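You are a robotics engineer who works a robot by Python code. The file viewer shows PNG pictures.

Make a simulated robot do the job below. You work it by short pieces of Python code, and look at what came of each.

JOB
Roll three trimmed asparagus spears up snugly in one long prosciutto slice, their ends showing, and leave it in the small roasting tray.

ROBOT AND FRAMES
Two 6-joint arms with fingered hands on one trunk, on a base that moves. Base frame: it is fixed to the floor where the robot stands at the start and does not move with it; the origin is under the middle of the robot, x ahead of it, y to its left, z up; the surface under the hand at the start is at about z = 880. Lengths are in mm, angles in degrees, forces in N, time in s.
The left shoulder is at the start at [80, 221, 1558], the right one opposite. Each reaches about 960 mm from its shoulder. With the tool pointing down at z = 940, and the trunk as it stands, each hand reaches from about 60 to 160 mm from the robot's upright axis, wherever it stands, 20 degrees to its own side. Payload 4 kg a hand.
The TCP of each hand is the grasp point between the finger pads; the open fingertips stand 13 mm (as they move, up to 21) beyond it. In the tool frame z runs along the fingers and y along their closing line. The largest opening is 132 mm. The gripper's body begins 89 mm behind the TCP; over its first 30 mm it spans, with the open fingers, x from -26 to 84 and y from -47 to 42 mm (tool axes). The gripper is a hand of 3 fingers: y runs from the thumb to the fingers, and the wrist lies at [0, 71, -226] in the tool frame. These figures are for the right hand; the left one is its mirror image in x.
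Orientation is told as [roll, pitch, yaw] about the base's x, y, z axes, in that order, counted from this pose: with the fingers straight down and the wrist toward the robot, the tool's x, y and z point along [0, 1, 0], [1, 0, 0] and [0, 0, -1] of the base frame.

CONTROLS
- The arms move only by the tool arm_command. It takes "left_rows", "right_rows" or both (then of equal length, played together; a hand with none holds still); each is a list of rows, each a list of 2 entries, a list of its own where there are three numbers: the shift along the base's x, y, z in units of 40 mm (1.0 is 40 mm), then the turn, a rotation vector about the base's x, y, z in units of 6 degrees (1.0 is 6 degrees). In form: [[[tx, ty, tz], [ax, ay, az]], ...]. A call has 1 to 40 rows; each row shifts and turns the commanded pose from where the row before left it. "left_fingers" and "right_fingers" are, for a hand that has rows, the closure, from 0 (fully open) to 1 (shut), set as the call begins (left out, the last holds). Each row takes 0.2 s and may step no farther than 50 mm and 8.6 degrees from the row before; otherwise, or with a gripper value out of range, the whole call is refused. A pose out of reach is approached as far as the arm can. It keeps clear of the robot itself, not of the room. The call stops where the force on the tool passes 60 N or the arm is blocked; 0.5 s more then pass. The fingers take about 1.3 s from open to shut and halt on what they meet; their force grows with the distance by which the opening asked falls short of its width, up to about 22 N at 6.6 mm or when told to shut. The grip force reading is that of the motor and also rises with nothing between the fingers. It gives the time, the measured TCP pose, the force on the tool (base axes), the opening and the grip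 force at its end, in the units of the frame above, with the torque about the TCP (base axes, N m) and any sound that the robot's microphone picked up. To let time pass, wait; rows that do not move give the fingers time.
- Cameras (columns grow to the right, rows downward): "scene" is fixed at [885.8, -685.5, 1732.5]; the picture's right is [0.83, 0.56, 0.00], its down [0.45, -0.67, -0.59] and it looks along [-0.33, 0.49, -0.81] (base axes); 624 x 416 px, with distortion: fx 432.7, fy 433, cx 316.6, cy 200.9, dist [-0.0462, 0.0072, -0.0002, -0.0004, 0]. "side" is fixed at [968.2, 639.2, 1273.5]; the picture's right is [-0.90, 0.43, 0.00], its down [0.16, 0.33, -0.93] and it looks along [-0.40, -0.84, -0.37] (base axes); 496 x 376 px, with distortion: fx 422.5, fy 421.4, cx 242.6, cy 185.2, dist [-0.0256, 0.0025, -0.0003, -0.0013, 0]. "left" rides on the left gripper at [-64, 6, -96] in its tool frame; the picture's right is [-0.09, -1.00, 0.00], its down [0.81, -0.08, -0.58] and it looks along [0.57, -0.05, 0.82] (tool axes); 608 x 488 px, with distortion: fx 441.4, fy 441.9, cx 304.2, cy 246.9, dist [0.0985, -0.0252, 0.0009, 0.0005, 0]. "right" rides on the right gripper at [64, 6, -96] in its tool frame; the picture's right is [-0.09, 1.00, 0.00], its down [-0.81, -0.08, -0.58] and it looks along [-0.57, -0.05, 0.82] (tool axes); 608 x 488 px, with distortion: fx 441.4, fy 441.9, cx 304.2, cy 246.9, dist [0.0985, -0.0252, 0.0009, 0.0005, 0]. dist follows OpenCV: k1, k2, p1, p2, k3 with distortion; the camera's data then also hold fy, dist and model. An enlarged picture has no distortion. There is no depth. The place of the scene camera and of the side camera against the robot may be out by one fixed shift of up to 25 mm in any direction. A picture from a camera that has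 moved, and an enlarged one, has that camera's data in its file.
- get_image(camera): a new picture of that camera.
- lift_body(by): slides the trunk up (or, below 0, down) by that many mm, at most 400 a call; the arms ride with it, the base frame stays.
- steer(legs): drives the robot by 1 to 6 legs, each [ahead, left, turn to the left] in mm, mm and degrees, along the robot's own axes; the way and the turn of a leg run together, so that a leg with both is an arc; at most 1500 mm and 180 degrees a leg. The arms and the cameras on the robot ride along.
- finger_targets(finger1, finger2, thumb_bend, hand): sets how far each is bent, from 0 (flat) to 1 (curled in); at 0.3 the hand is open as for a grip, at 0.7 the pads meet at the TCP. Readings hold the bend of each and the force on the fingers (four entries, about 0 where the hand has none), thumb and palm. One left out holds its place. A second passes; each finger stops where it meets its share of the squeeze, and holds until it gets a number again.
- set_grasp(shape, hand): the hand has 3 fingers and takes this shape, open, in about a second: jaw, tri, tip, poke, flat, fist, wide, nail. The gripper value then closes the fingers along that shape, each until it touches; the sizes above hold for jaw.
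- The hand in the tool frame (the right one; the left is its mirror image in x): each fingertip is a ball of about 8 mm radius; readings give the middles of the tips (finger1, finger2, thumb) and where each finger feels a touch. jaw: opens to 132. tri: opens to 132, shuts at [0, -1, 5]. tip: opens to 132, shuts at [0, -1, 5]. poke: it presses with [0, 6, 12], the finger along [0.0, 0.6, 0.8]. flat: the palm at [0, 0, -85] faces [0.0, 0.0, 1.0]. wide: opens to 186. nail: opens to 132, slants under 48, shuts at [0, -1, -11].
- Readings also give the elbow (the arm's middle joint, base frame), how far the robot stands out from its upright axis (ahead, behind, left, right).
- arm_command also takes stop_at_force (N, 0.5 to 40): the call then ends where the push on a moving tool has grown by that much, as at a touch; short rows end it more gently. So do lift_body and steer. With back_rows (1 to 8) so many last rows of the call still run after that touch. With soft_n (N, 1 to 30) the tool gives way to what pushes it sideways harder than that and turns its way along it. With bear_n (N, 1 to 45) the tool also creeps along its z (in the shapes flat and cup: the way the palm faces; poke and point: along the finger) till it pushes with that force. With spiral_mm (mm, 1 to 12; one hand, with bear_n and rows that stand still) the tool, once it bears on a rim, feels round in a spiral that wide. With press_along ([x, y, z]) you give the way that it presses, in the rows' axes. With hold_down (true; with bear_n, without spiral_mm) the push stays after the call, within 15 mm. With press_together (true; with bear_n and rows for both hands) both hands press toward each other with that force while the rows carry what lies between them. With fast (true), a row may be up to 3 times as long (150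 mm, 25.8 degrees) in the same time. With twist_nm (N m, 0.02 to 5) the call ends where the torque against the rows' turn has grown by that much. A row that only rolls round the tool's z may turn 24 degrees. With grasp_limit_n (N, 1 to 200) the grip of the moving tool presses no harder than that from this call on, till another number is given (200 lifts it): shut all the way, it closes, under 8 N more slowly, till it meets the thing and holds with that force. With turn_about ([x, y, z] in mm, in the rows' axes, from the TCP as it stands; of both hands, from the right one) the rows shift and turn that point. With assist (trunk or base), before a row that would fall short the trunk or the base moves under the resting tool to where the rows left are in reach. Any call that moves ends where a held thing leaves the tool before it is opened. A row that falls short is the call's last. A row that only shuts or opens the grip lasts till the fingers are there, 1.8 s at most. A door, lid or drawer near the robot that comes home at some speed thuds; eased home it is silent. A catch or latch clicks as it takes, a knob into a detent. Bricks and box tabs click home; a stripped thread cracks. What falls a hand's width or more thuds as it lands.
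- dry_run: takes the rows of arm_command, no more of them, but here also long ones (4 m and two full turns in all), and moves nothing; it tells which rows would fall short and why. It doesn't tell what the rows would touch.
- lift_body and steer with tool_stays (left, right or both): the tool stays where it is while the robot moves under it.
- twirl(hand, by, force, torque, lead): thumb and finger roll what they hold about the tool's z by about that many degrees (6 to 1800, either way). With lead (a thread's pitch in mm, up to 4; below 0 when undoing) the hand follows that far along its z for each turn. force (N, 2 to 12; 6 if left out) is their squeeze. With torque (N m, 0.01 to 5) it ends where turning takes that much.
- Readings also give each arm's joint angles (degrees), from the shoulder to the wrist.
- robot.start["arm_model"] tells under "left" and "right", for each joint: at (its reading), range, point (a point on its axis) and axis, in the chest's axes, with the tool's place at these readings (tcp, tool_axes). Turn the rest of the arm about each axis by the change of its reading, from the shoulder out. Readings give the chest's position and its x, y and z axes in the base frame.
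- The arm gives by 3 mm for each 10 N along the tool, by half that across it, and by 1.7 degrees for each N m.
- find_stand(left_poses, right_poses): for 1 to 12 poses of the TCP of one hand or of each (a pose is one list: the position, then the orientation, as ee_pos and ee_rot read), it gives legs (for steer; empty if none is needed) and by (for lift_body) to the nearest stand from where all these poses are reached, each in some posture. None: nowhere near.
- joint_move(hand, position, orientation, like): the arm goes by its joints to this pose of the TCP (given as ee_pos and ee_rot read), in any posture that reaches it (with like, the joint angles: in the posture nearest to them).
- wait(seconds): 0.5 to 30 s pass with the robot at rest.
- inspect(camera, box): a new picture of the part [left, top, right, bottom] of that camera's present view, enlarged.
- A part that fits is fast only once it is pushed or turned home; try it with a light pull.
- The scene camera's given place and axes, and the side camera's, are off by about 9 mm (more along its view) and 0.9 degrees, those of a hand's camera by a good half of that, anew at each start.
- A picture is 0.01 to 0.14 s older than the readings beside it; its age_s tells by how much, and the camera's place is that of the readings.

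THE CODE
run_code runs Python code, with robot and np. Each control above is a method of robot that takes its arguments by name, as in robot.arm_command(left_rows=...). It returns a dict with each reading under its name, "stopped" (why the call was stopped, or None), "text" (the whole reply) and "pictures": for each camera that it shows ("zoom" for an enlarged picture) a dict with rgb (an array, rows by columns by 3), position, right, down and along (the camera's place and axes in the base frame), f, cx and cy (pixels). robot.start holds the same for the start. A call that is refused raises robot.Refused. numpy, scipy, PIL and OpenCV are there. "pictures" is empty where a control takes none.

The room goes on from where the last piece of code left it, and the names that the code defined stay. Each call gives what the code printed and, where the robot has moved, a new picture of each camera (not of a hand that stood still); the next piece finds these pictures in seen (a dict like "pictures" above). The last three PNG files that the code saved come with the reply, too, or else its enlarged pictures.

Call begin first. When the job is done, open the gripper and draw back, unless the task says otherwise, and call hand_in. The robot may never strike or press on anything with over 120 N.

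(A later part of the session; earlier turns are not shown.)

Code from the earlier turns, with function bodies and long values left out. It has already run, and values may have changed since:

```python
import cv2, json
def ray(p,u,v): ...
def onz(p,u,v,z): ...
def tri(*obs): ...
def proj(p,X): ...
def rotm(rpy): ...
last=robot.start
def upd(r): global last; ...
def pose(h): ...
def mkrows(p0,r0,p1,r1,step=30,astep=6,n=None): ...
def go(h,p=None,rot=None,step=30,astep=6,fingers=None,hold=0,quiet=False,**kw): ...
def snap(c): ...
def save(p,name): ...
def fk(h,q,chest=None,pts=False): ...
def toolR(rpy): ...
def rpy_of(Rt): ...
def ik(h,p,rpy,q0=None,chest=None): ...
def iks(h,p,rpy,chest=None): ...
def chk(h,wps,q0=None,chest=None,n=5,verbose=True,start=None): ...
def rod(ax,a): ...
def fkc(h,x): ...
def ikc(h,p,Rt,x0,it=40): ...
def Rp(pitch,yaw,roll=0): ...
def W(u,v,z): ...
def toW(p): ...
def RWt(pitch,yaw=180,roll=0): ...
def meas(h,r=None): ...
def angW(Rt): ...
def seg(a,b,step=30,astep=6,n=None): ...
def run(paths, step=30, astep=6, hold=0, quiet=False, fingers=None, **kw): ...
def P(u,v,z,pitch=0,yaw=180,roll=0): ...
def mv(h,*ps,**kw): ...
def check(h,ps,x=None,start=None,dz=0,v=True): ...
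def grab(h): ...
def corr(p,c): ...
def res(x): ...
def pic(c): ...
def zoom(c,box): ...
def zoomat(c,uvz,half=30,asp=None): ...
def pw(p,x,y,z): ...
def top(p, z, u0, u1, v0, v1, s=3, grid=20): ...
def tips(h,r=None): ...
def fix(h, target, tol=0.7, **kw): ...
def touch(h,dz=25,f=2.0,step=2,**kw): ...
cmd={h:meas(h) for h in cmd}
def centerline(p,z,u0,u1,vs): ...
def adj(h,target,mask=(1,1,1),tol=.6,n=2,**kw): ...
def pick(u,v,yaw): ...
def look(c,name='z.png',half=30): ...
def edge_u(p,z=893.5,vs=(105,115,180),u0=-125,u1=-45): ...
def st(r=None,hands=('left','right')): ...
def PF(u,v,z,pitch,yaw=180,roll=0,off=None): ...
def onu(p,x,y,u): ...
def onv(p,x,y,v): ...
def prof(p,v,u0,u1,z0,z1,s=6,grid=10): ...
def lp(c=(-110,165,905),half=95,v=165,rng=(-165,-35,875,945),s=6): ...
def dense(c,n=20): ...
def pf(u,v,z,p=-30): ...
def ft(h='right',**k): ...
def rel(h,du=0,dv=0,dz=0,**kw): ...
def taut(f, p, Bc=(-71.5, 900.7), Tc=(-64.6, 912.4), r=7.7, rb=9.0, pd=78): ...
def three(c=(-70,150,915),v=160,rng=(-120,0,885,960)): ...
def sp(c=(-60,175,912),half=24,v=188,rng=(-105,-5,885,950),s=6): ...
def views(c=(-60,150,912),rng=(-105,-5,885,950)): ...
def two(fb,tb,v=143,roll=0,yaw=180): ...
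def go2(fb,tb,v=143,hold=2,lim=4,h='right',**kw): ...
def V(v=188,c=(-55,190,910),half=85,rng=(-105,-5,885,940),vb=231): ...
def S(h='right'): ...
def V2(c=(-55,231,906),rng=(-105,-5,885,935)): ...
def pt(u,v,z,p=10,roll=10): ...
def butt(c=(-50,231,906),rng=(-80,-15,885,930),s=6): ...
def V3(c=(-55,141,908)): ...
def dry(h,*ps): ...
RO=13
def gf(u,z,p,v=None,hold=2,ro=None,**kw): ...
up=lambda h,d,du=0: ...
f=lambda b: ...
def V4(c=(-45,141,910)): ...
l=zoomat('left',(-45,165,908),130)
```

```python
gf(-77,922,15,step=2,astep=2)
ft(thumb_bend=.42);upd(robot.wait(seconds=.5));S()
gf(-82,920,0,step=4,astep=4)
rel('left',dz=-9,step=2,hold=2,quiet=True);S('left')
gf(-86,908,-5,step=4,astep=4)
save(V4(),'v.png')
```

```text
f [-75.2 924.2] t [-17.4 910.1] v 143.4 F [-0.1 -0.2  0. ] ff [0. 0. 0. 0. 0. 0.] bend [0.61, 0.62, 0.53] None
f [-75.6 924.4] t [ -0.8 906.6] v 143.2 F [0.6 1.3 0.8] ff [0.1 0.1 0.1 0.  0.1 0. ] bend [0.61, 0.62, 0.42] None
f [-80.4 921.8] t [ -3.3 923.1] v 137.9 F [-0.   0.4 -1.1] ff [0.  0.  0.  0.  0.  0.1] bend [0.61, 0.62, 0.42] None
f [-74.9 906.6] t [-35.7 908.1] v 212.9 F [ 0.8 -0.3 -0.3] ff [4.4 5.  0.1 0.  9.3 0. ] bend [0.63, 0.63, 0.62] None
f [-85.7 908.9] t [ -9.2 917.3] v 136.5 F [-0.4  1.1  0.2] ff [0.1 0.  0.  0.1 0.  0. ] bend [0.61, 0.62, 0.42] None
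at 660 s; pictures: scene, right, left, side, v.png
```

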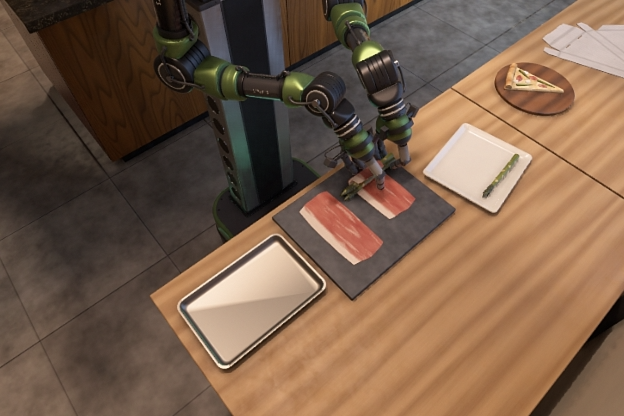

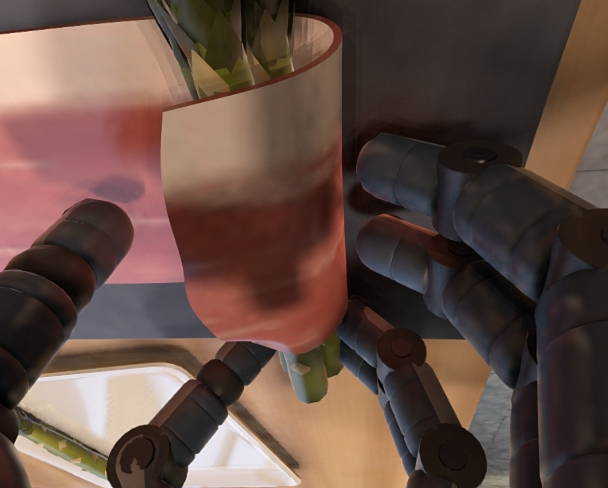

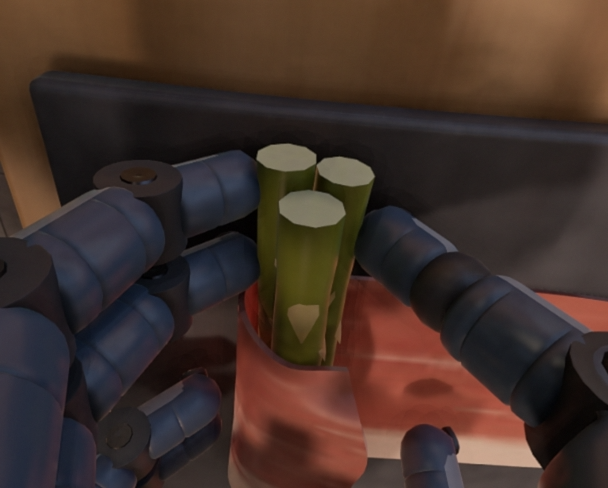

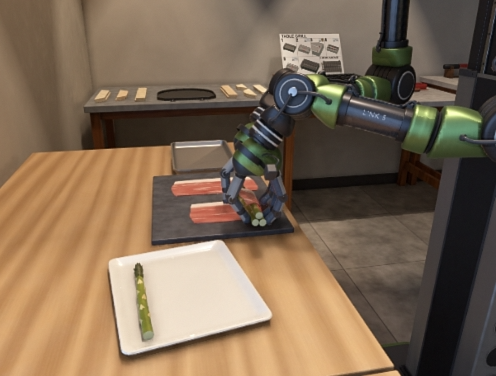

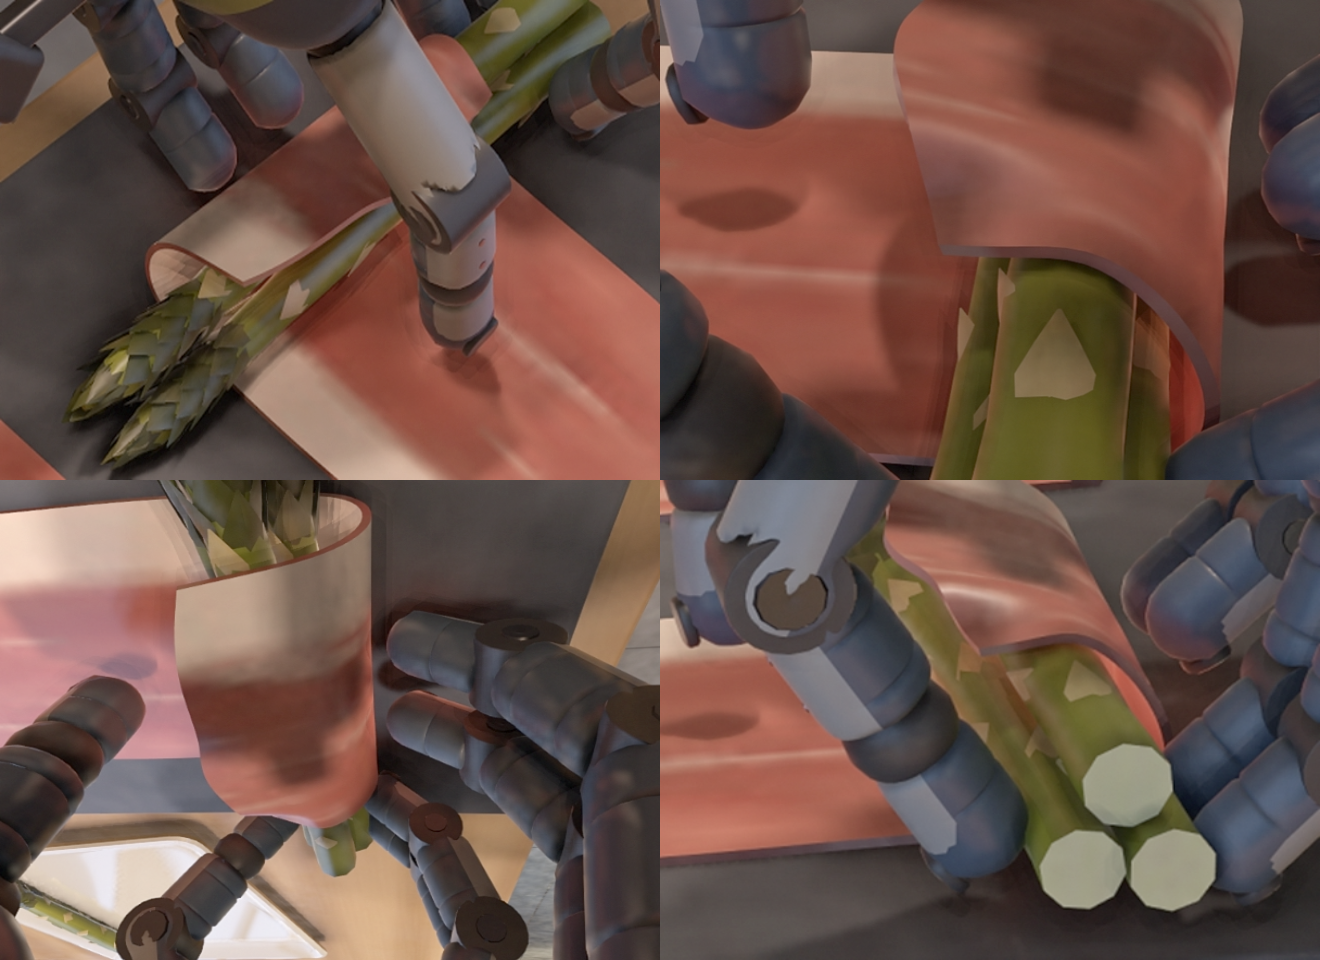

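```python
rel('left',du=5,dz=-1.5,step=1.5,hold=2,quiet=True);S('left')
gf(-84,905,-8,step=2)
gf(-78,905.5,-10,step=2)
gf(-73,908.5,-12,step=2)
save(V4(),'v.png')
l=zoomat('left',(-45,165,908),130)
save(np.hstack([prof(l,150,-80,-10,885,935,s=9,grid=5),prof(l,188,-80,-10,885,935,s=9,grid=5)]),'p.png')
```

```text
f [-69.9 904.6] t [-30.7 906.1] v 212.3 F [-0.2 -0.1 -0.8] ff [4.8 4.9 0.  0.  9.7 0. ] bend [0.63, 0.64, 0.62] None
f [-83.9 906.1] t [ -7.8 917.7] v 135.0 F [0.9 0.5 0. ] ff [0.1 0.  0.1 0.  0.  0. ] bend [0.61, 0.62, 0.42] None
f [-77.3 905.6] t [ -1.7 919.9] v 135.4 F [-0.1 -0.7  0.4] ff [0.  0.1 0.1 0.1 0.1 0. ] bend [0.61, 0.62, 0.42] None
f [-71.8 908.8] t [  3.1 925.7] v 134.2 F [-0.4 -0.5 -0.3] ff [0.  0.1 0.  0.1 0.1 0. ] bend [0.61, 0.62, 0.42] None
at 668 s; pictures: scene, right, left, side, v.png, p.png
```

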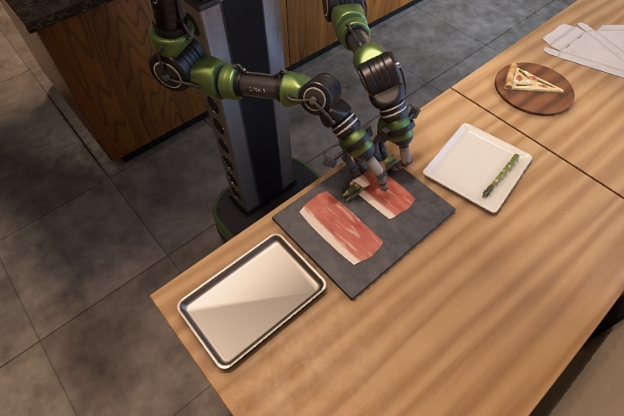

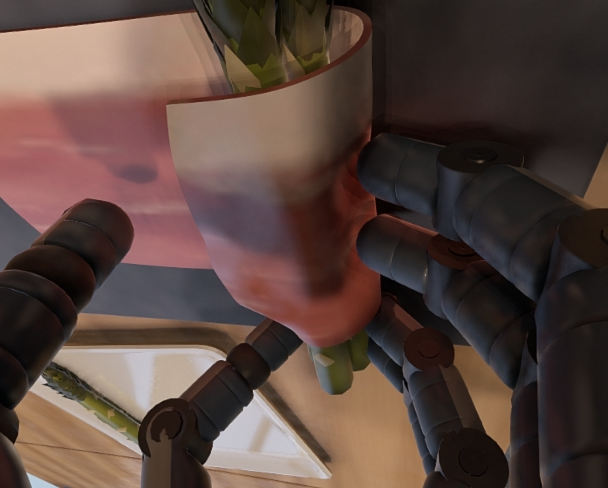

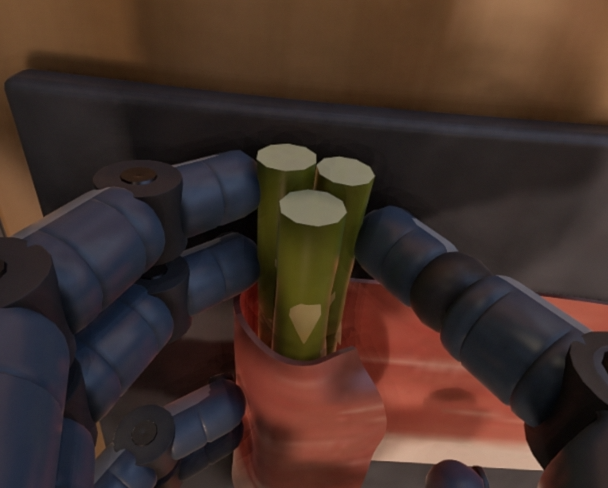

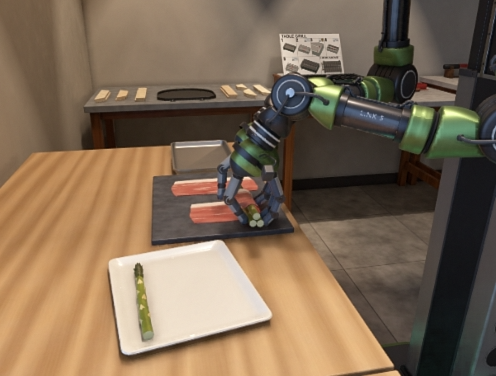

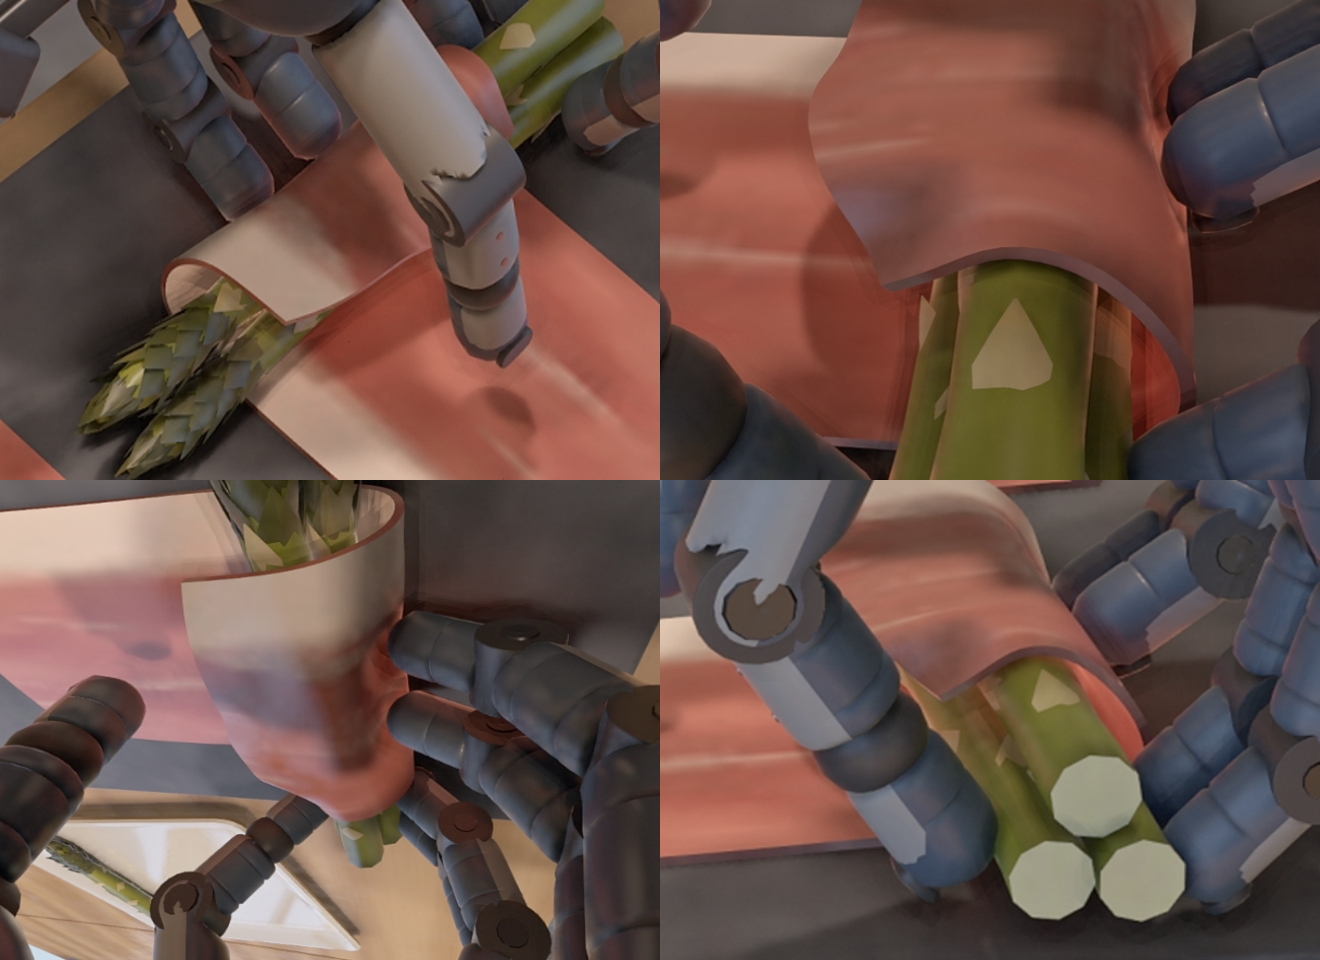

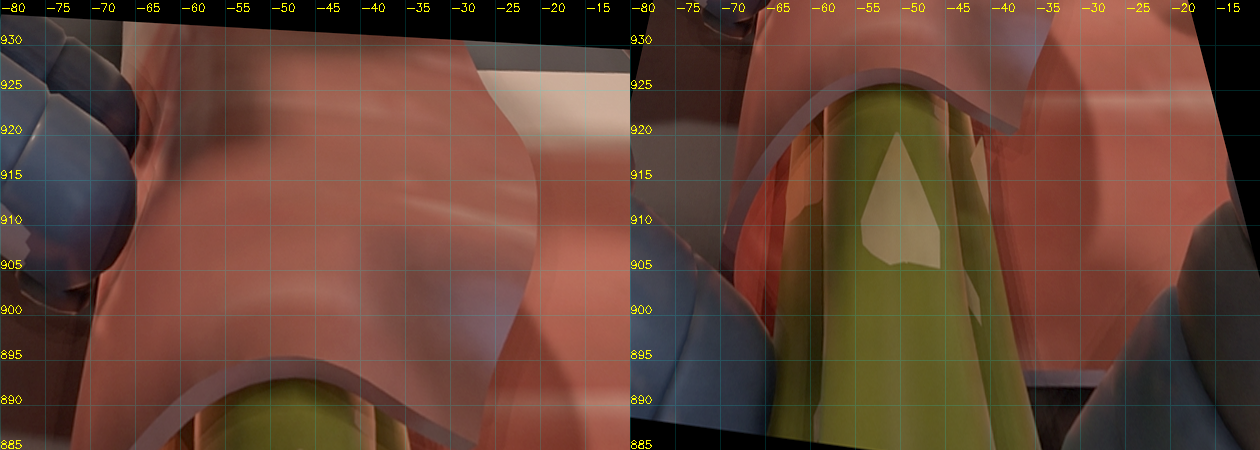

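```python
gf(-72.5,909,-24,step=2,astep=4)
ft(thumb_bend=.595);upd(robot.wait(seconds=.8));S()
TH=np.array(last['right_fingertips'])[2];print(TH)
def gt(u,z,p,v=None,hold=2,ro=None,**kw):
    r=mv('right',PF(u,VT if v is None else v,z,p,180,RO if ro is None else ro,off=TH),hold=hold,quiet=True,**kw);S();return r
print(toW(cmd['right'][0]+cmd['right'][1]@TH))
save(V4(),'v.png')
```

```text
f [-71.6 909.5] t [ -1.8 941.2] v 130.9 F [-0.7 -0.6  0.5] ff [0.1 0.  0.  0.1 0.  0.1] bend [0.61, 0.62, 0.42] None
f [-71.8 909.6] t [-26.3 930.4] v 134.3 F [0.3 1.  0.4] ff [0.  0.  0.  0.1 0.  0. ] bend [0.61, 0.62, 0.59] None
[ -0.3 -27.8   4. ]
[-27.2 133.7 930. ]
at 674 s; pictures: scene, right, side, v.png
```

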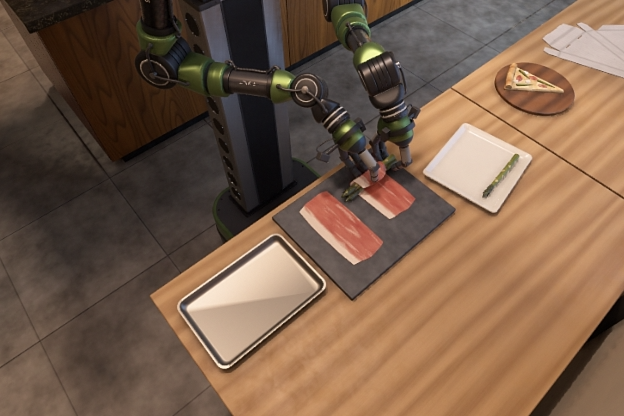

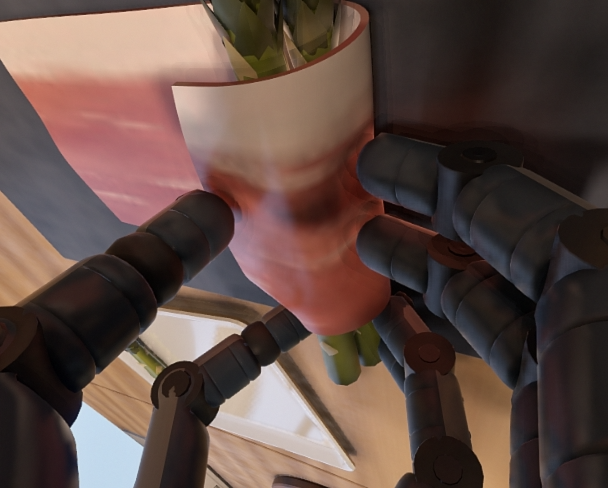

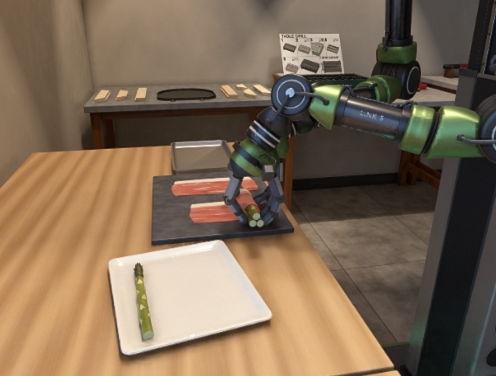

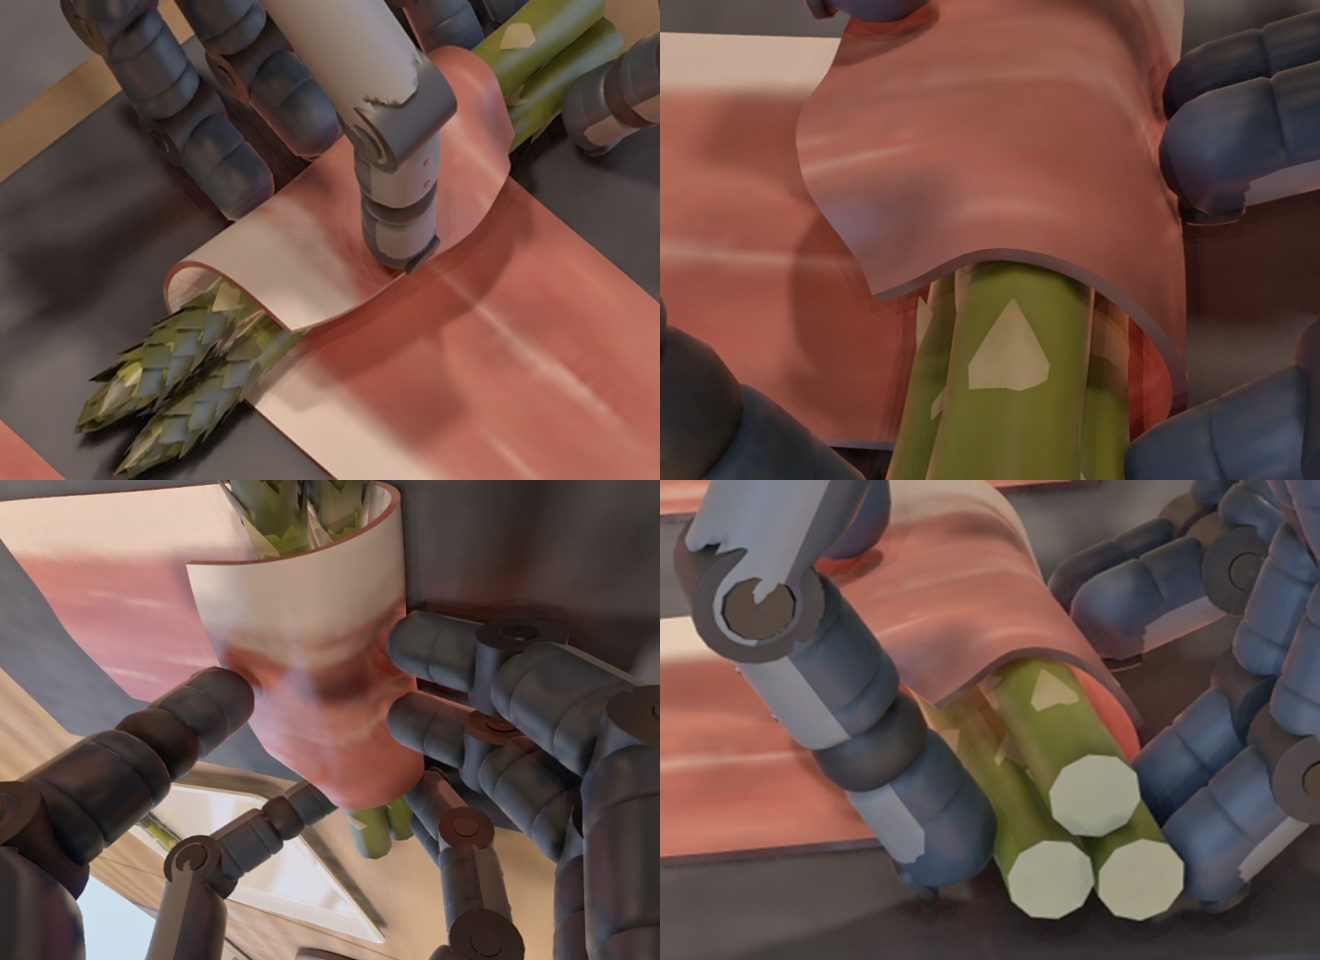

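```python
VT=138
gt(-27,927.5,-22,step=2,astep=3)
gt(-25.5,921,-8,step=2,astep=3)
gt(-25,914,6,step=2,astep=3)
save(V4(),'v.png')
```

```text
f [-72.7 906.7] t [-26.7 926.2] v 139.2 F [-0.3 -0.7 -0.1] ff [0.1 0.1 0.  0.  0.  0. ] bend [0.61, 0.62, 0.59] None
R uvz [-51.2 139.5 921.3] pyr [ -9.1 180.   13.1] F [ 0.1 -0.4 -0.3] w 36.0 gf 0.0 ff [0.0, 0.0, 0.1, 0.0, 0.1, 0.1] | cmd [-51.2 139.5 921.3]
STOPPED stopped in row 7 (right hand): the held thing left the tool; the commanded pose is now the measured one
f [-72.4 912.9] t [-23.2 921.8] v 139.7 F [ 0.1 -0.4 -0.3] ff [0.  0.  0.1 0.  0.1 0.1] bend [0.61, 0.62, 0.59] stopped in row 7 (right hand): the held thing left the tool; the commanded pose is now the measured one
f [-75.7 918.6] t [-25.8 914.4] v 137.1 F [ 0.1 -1.3  0.7] ff [0.  0.  0.  0.  0.1 0. ] bend [0.61, 0.62, 0.59] None
at 680 s; pictures: scene, right, side, v.png
```

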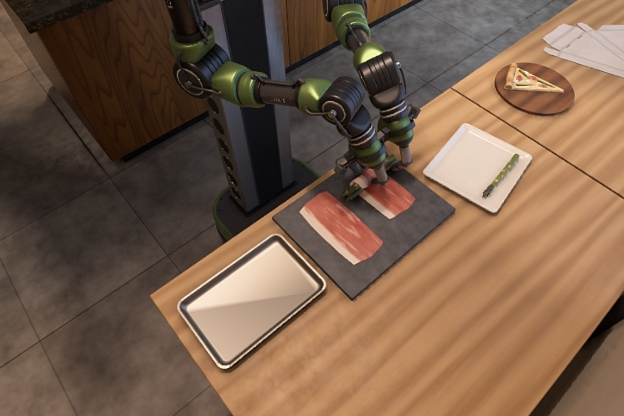

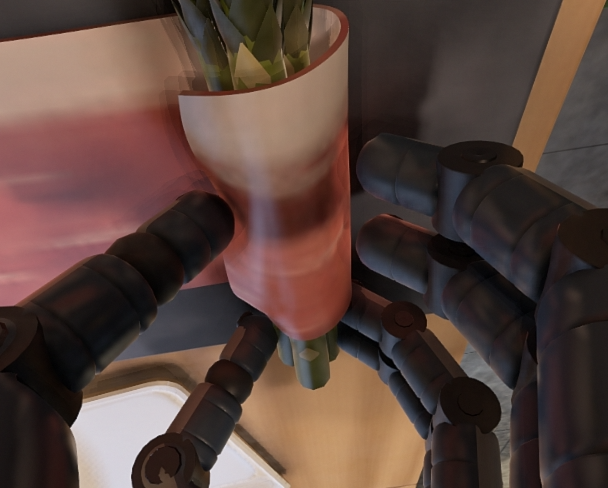

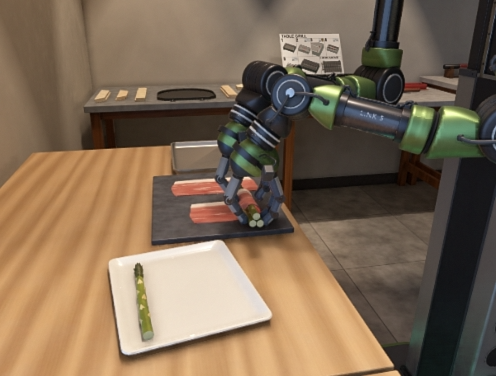

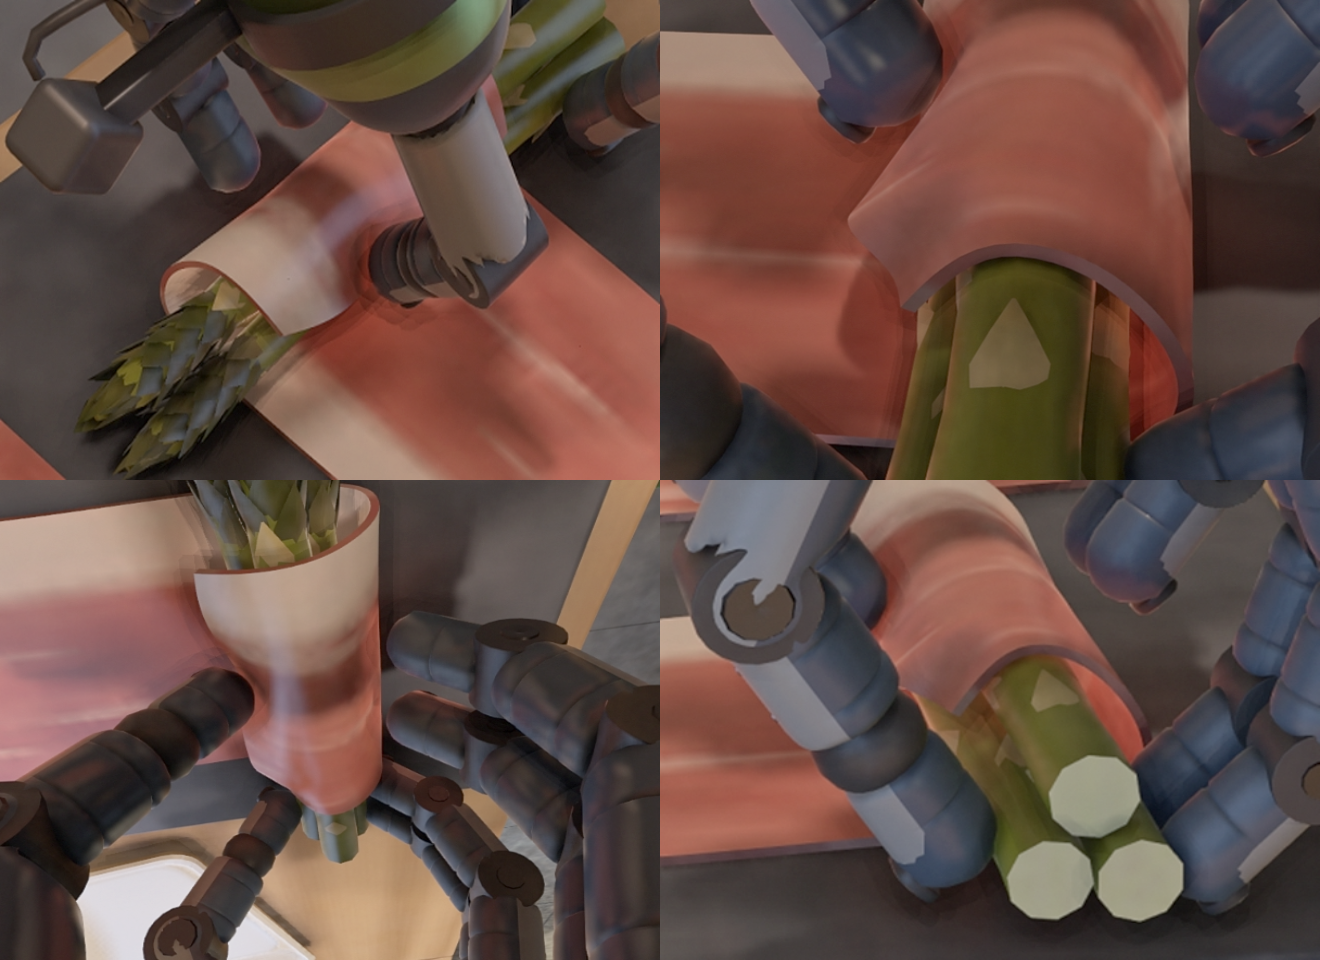

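```python
gt(-25.5,909.5,18,step=2,astep=3)
gt(-27,906.5,28,step=2,astep=3,stop_at_force=3)
S('left')
save(V4(),'v.png')
c=zoomat('scene',(-33,128,900),14)['rgb'];d=zoomat('left',(-33,150,903),60)['rgb'][::-1,::-1];e=zoomat('right',(-33,125,903),90)['rgb']
f=lambda b:cv2.resize(np.ascontiguousarray((255*(b/255.)**.6).astype(np.uint8)),(480,380))
save(np.hstack([f(c),f(d),f(e)]),'z.png')
```

```text
f [-74.2 923. ] t [-26.3 909.1] v 138.4 F [-0.1  0.3  0.3] ff [0.1 0.  0.  0.  0.  0. ] bend [0.61, 0.62, 0.59] None
f [-73.3 929.3] t [-28.5 907.5] v 137.3 F [ 0.3 -0.2  0.8] ff [0.1 0.1 0.  0.  0.6 0. ] bend [0.61, 0.62, 0.59] None
f [-69.8 904.7] t [-30.9 906. ] v 212.1 F [-0.3  0.7  0.3] ff [4.9 4.7 0.  0.1 9.3 0. ] bend [0.63, 0.63, 0.62] None
at 686 s; pictures: scene, right, side, v.png, z.png
```

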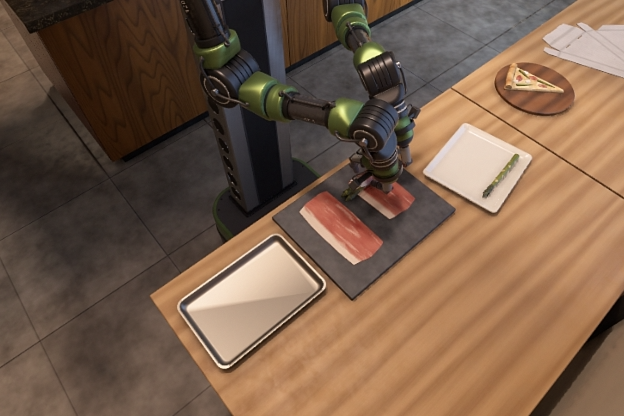

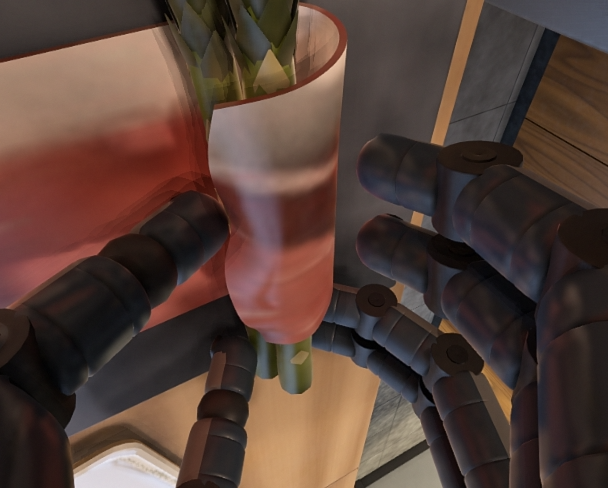

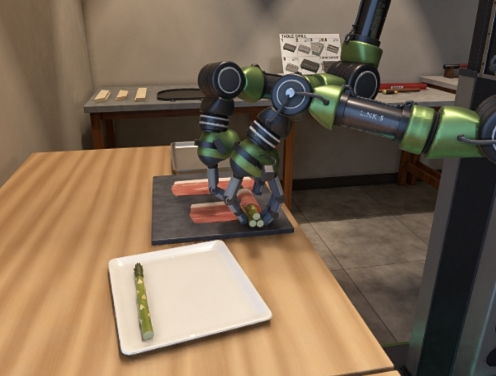

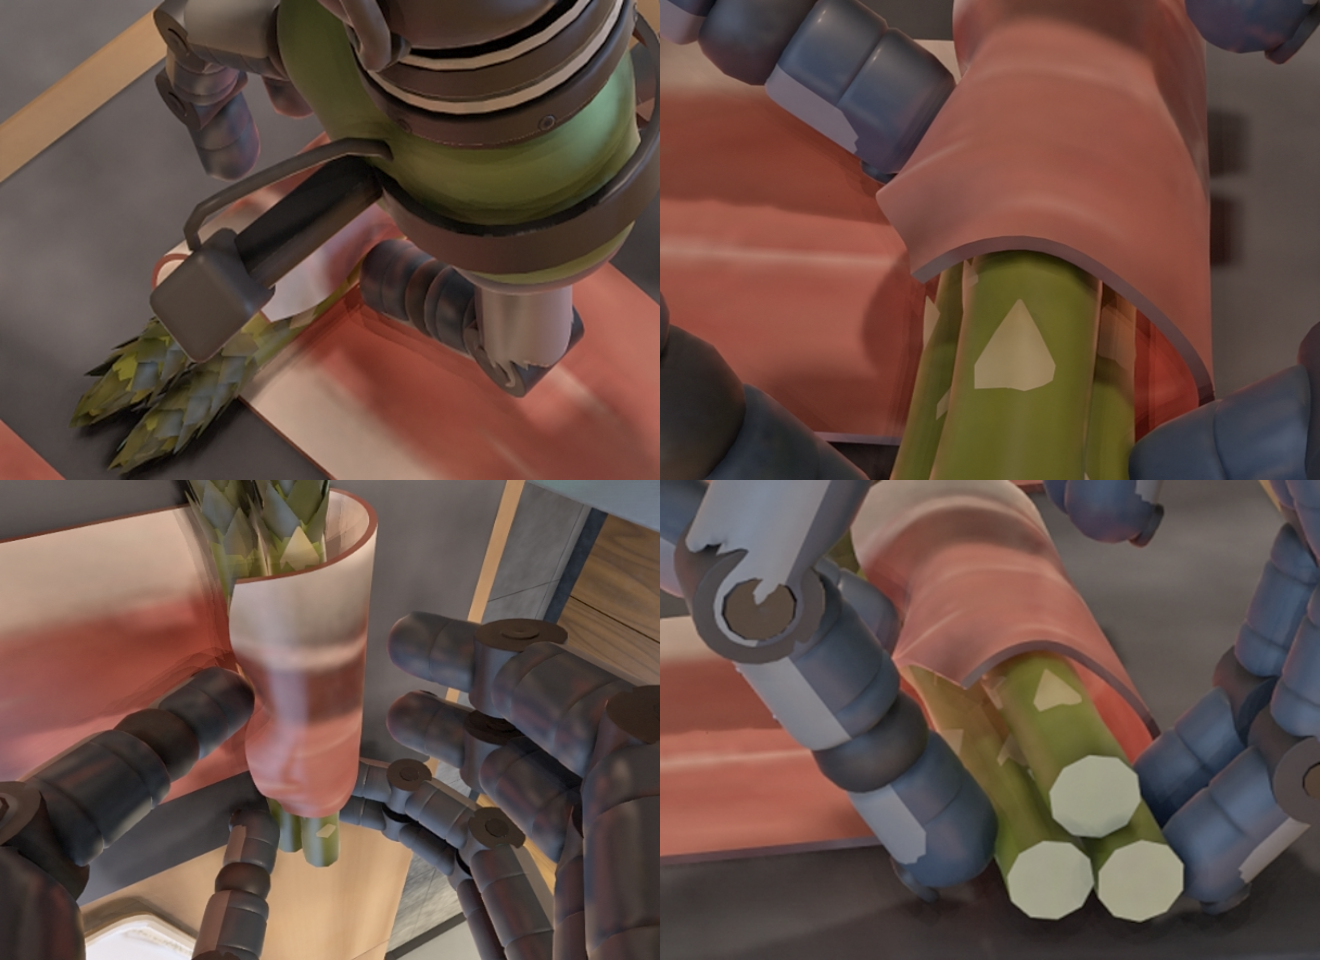

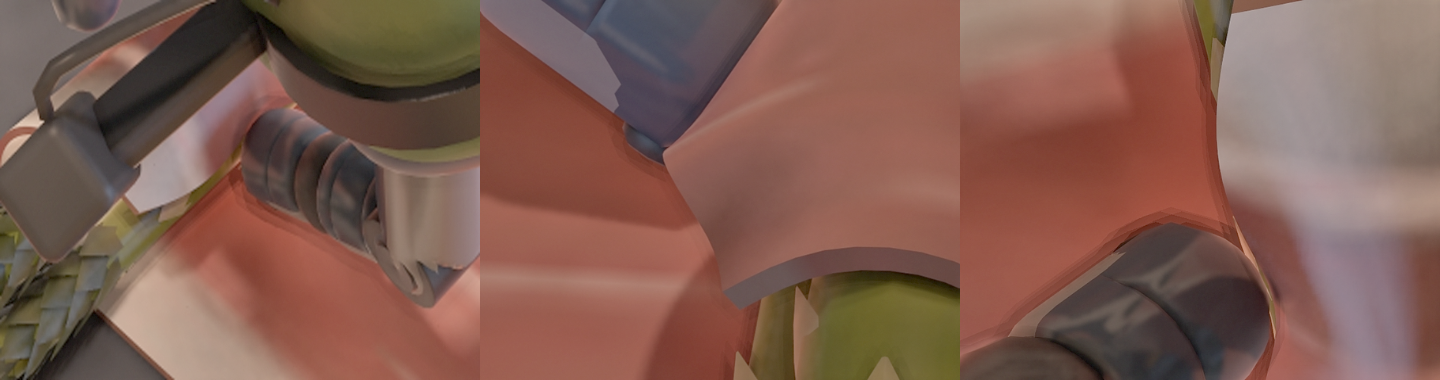

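```python
gt(-22,910,22,step=2,astep=3)
ft(thumb_bend=.5);upd(robot.wait(seconds=.3));S()
gf(-84,922,5,step=4,astep=4)
ft(thumb_bend=.42)
gf(-87,905,-5,step=4,astep=4)
gf(-78,905,-10,step=2)
gf(-73,908,-16,step=2)
gf(-70.5,911,-22,step=2)
save(V4(),'v.png')
l=zoomat('left',(-45,165,908),130)
save(np.hstack([prof(l,150,-80,-10,885,935,s=9,grid=5),prof(l,188,-80,-10,885,935,s=9,grid=5)]),'p.png')
```

```text
f [-69.1 929.4] t [-22.4 911.9] v 138.2 F [-1.  -0.1  0.5] ff [0.1 0.  0.  0.1 0.  0.1] bend [0.61, 0.62, 0.59] None
Traceback (most recent call last):
  File "code121", line 2, in <module>
    ft(thumb_bend=.5);upd(robot.wait(seconds=.3));S()
                          ~~~~~~~~~~^^^^^^^^^^^^
Refused: 0.3 is not a number from 0.5 to 30
at 691 s; pictures: scene, right, side
```

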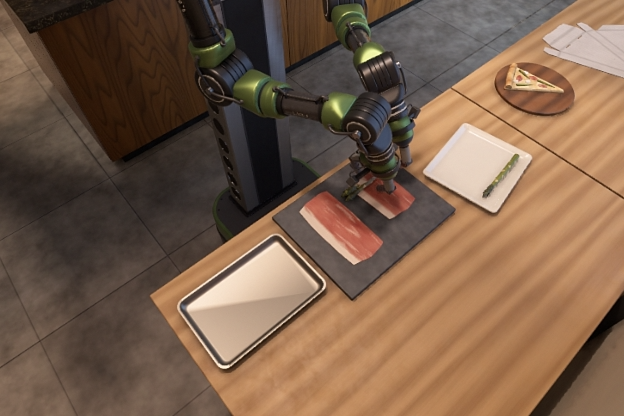

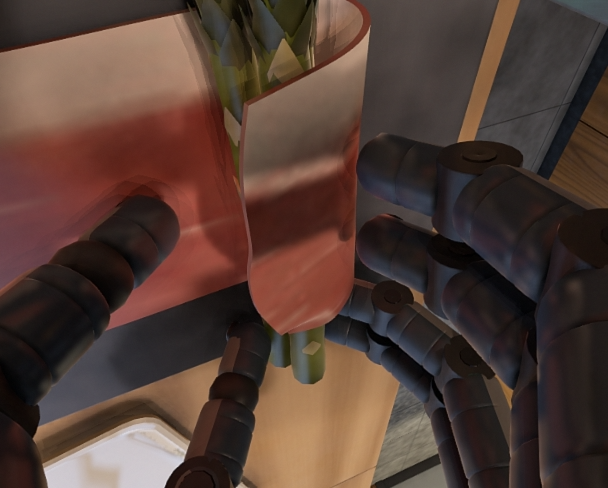

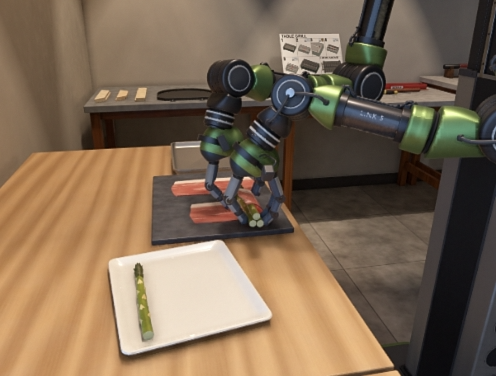

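```python
upd(robot.wait(seconds=.5));S()
save(V4((-55,141,912)),'v.png')
l=zoomat('left',(-55,175,908),150)
save(np.hstack([prof(l,188,-95,-25,885,935,s=9,grid=5),prof(snap('right'),96,-95,-25,885,935,s=9,grid=5)]),'p.png')
```

```text
f [-69.3 929.5] t [ -8.9 906.6] v 139.0 F [ 0.6 -0.6  0. ] ff [0.  0.  0.  0.1 0.  0.1] bend [0.61, 0.62, 0.5] None
at 695 s; pictures: scene, side, v.png, p.png
```

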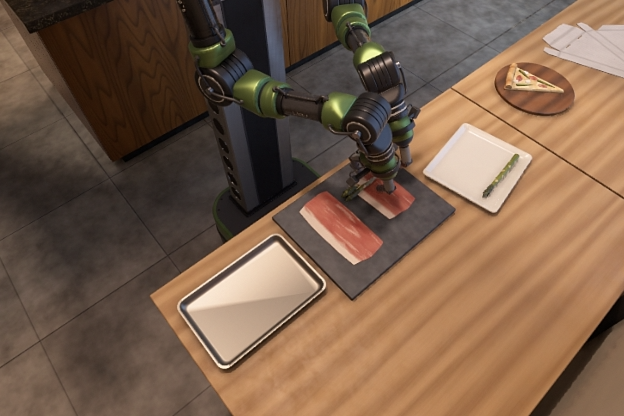

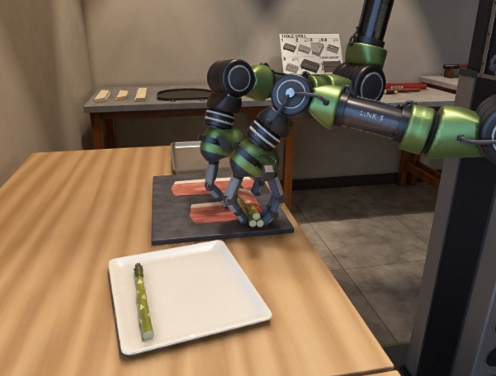

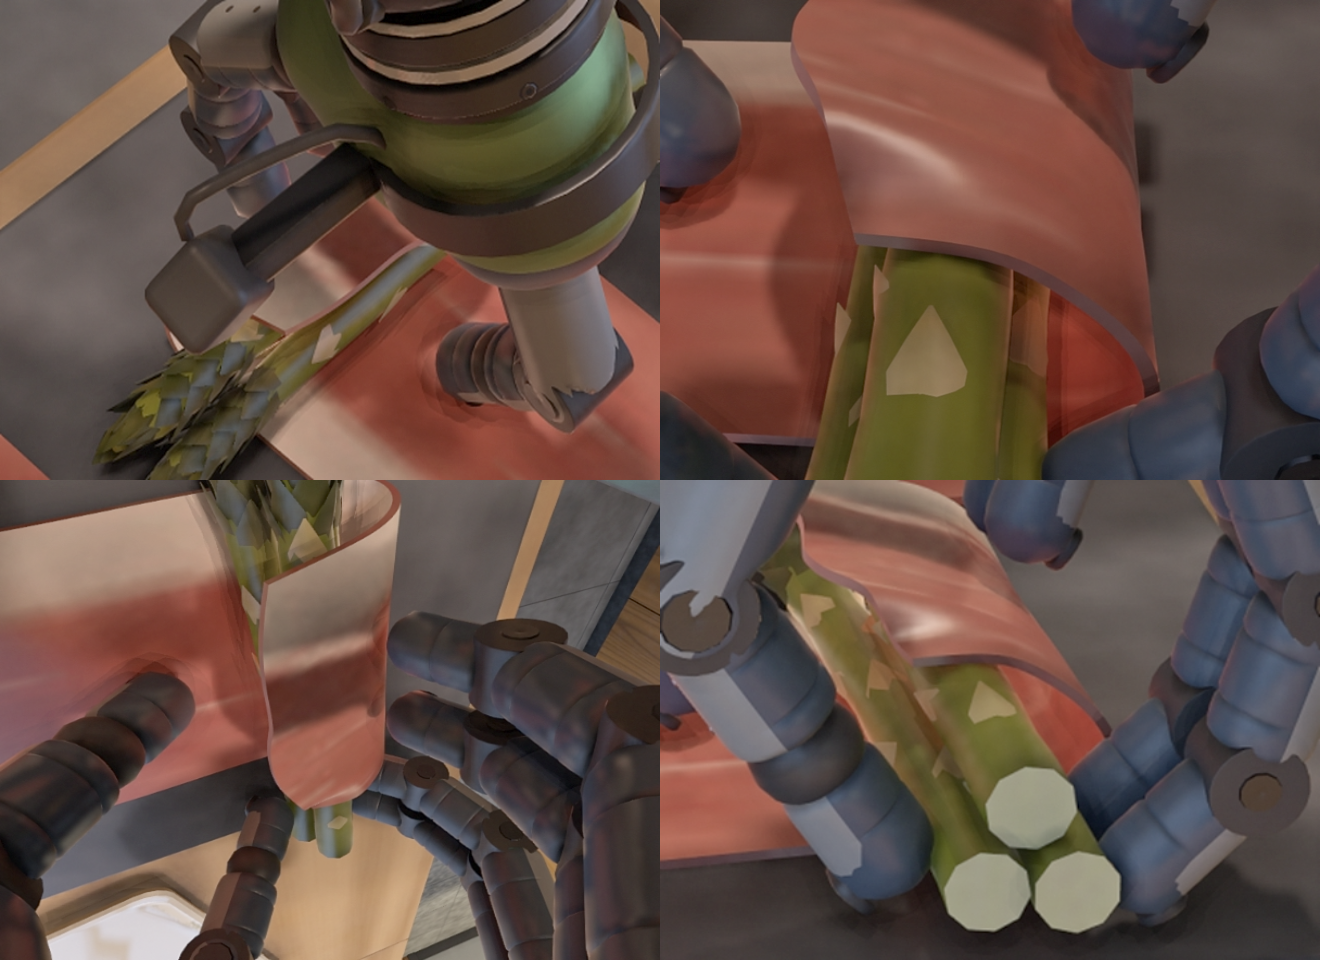

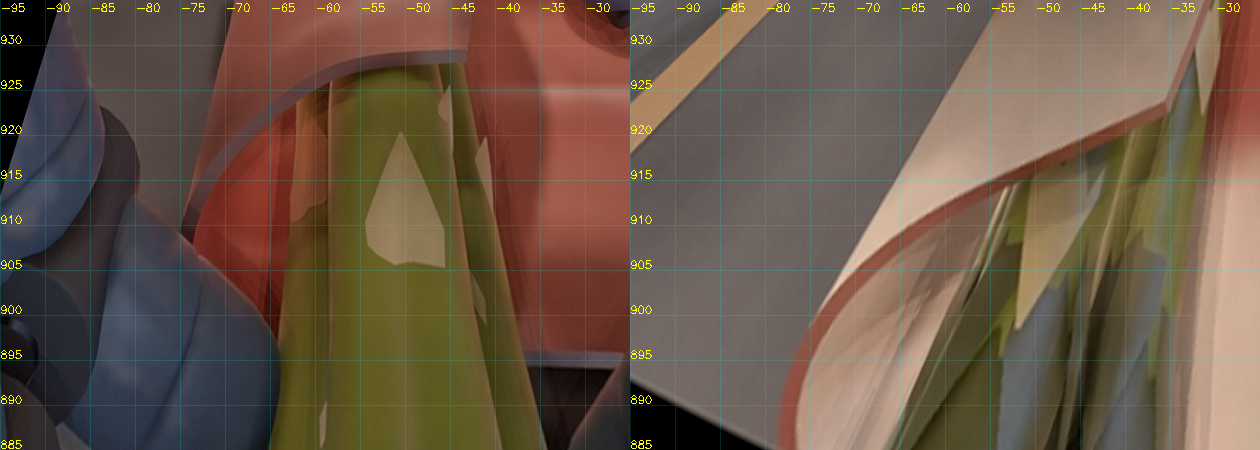

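```python
gf(-69.5,931,12,step=4,astep=4)
ft(thumb_bend=.40);upd(robot.wait(seconds=.5))
gf(-90,924,0,step=5,astep=4)
gf(-89,904.5,-5,step=4,astep=4)
gf(-79,905,-10,step=2)
gf(-74,907.5,-17,step=2)
gf(-71.5,910.5,-24,step=2)
save(V4(),'v.png')
l=zoomat('left',(-45,165,908),130)
save(np.hstack([prof(l,150,-80,-10,885,935,s=9,grid=5),prof(l,186,-80,-10,885,935,s=9,grid=5)]),'p.png')
```

```text
f [-70.1 931.1] t [ -6.5 919. ] v 140.6 F [ 0.2 -0.6 -0.3] ff [0.1 0.  0.  0.  0.1 0.1] bend [0.61, 0.62, 0.5] None
f [-91.  926.4] t [-10.8 926.5] v 138.6 F [-0.2  0.   0.2] ff [0.  0.  0.1 0.  0.  0.1] bend [0.61, 0.62, 0.41] None
f [-90.7 906.1] t [-10.7 912.7] v 136.9 F [ 0.8 -0.2 -0.7] ff [0.1 0.  0.  0.  0.1 0. ] bend [0.61, 0.62, 0.41] None
f [-78.9 906.1] t [  0.2 919.5] v 134.7 F [-0.  -0.2  0.1] ff [0.1 0.  0.  0.1 0.  0. ] bend [0.61, 0.62, 0.41] None
f [-74.4 907.8] t [  2.2 931. ] v 132.7 F [-0.7  0.   0.3] ff [0.  0.1 0.  0.1 0.1 0. ] bend [0.61, 0.62, 0.41] None
f [-72.1 912.1] t [  1.2 943.8] v 131.6 F [-1.   1.   0.3] ff [0.1 0.  0.  0.  0.  0.1] bend [0.61, 0.62, 0.41] None
at 709 s; pictures: scene, right, side, v.png, p.png
```

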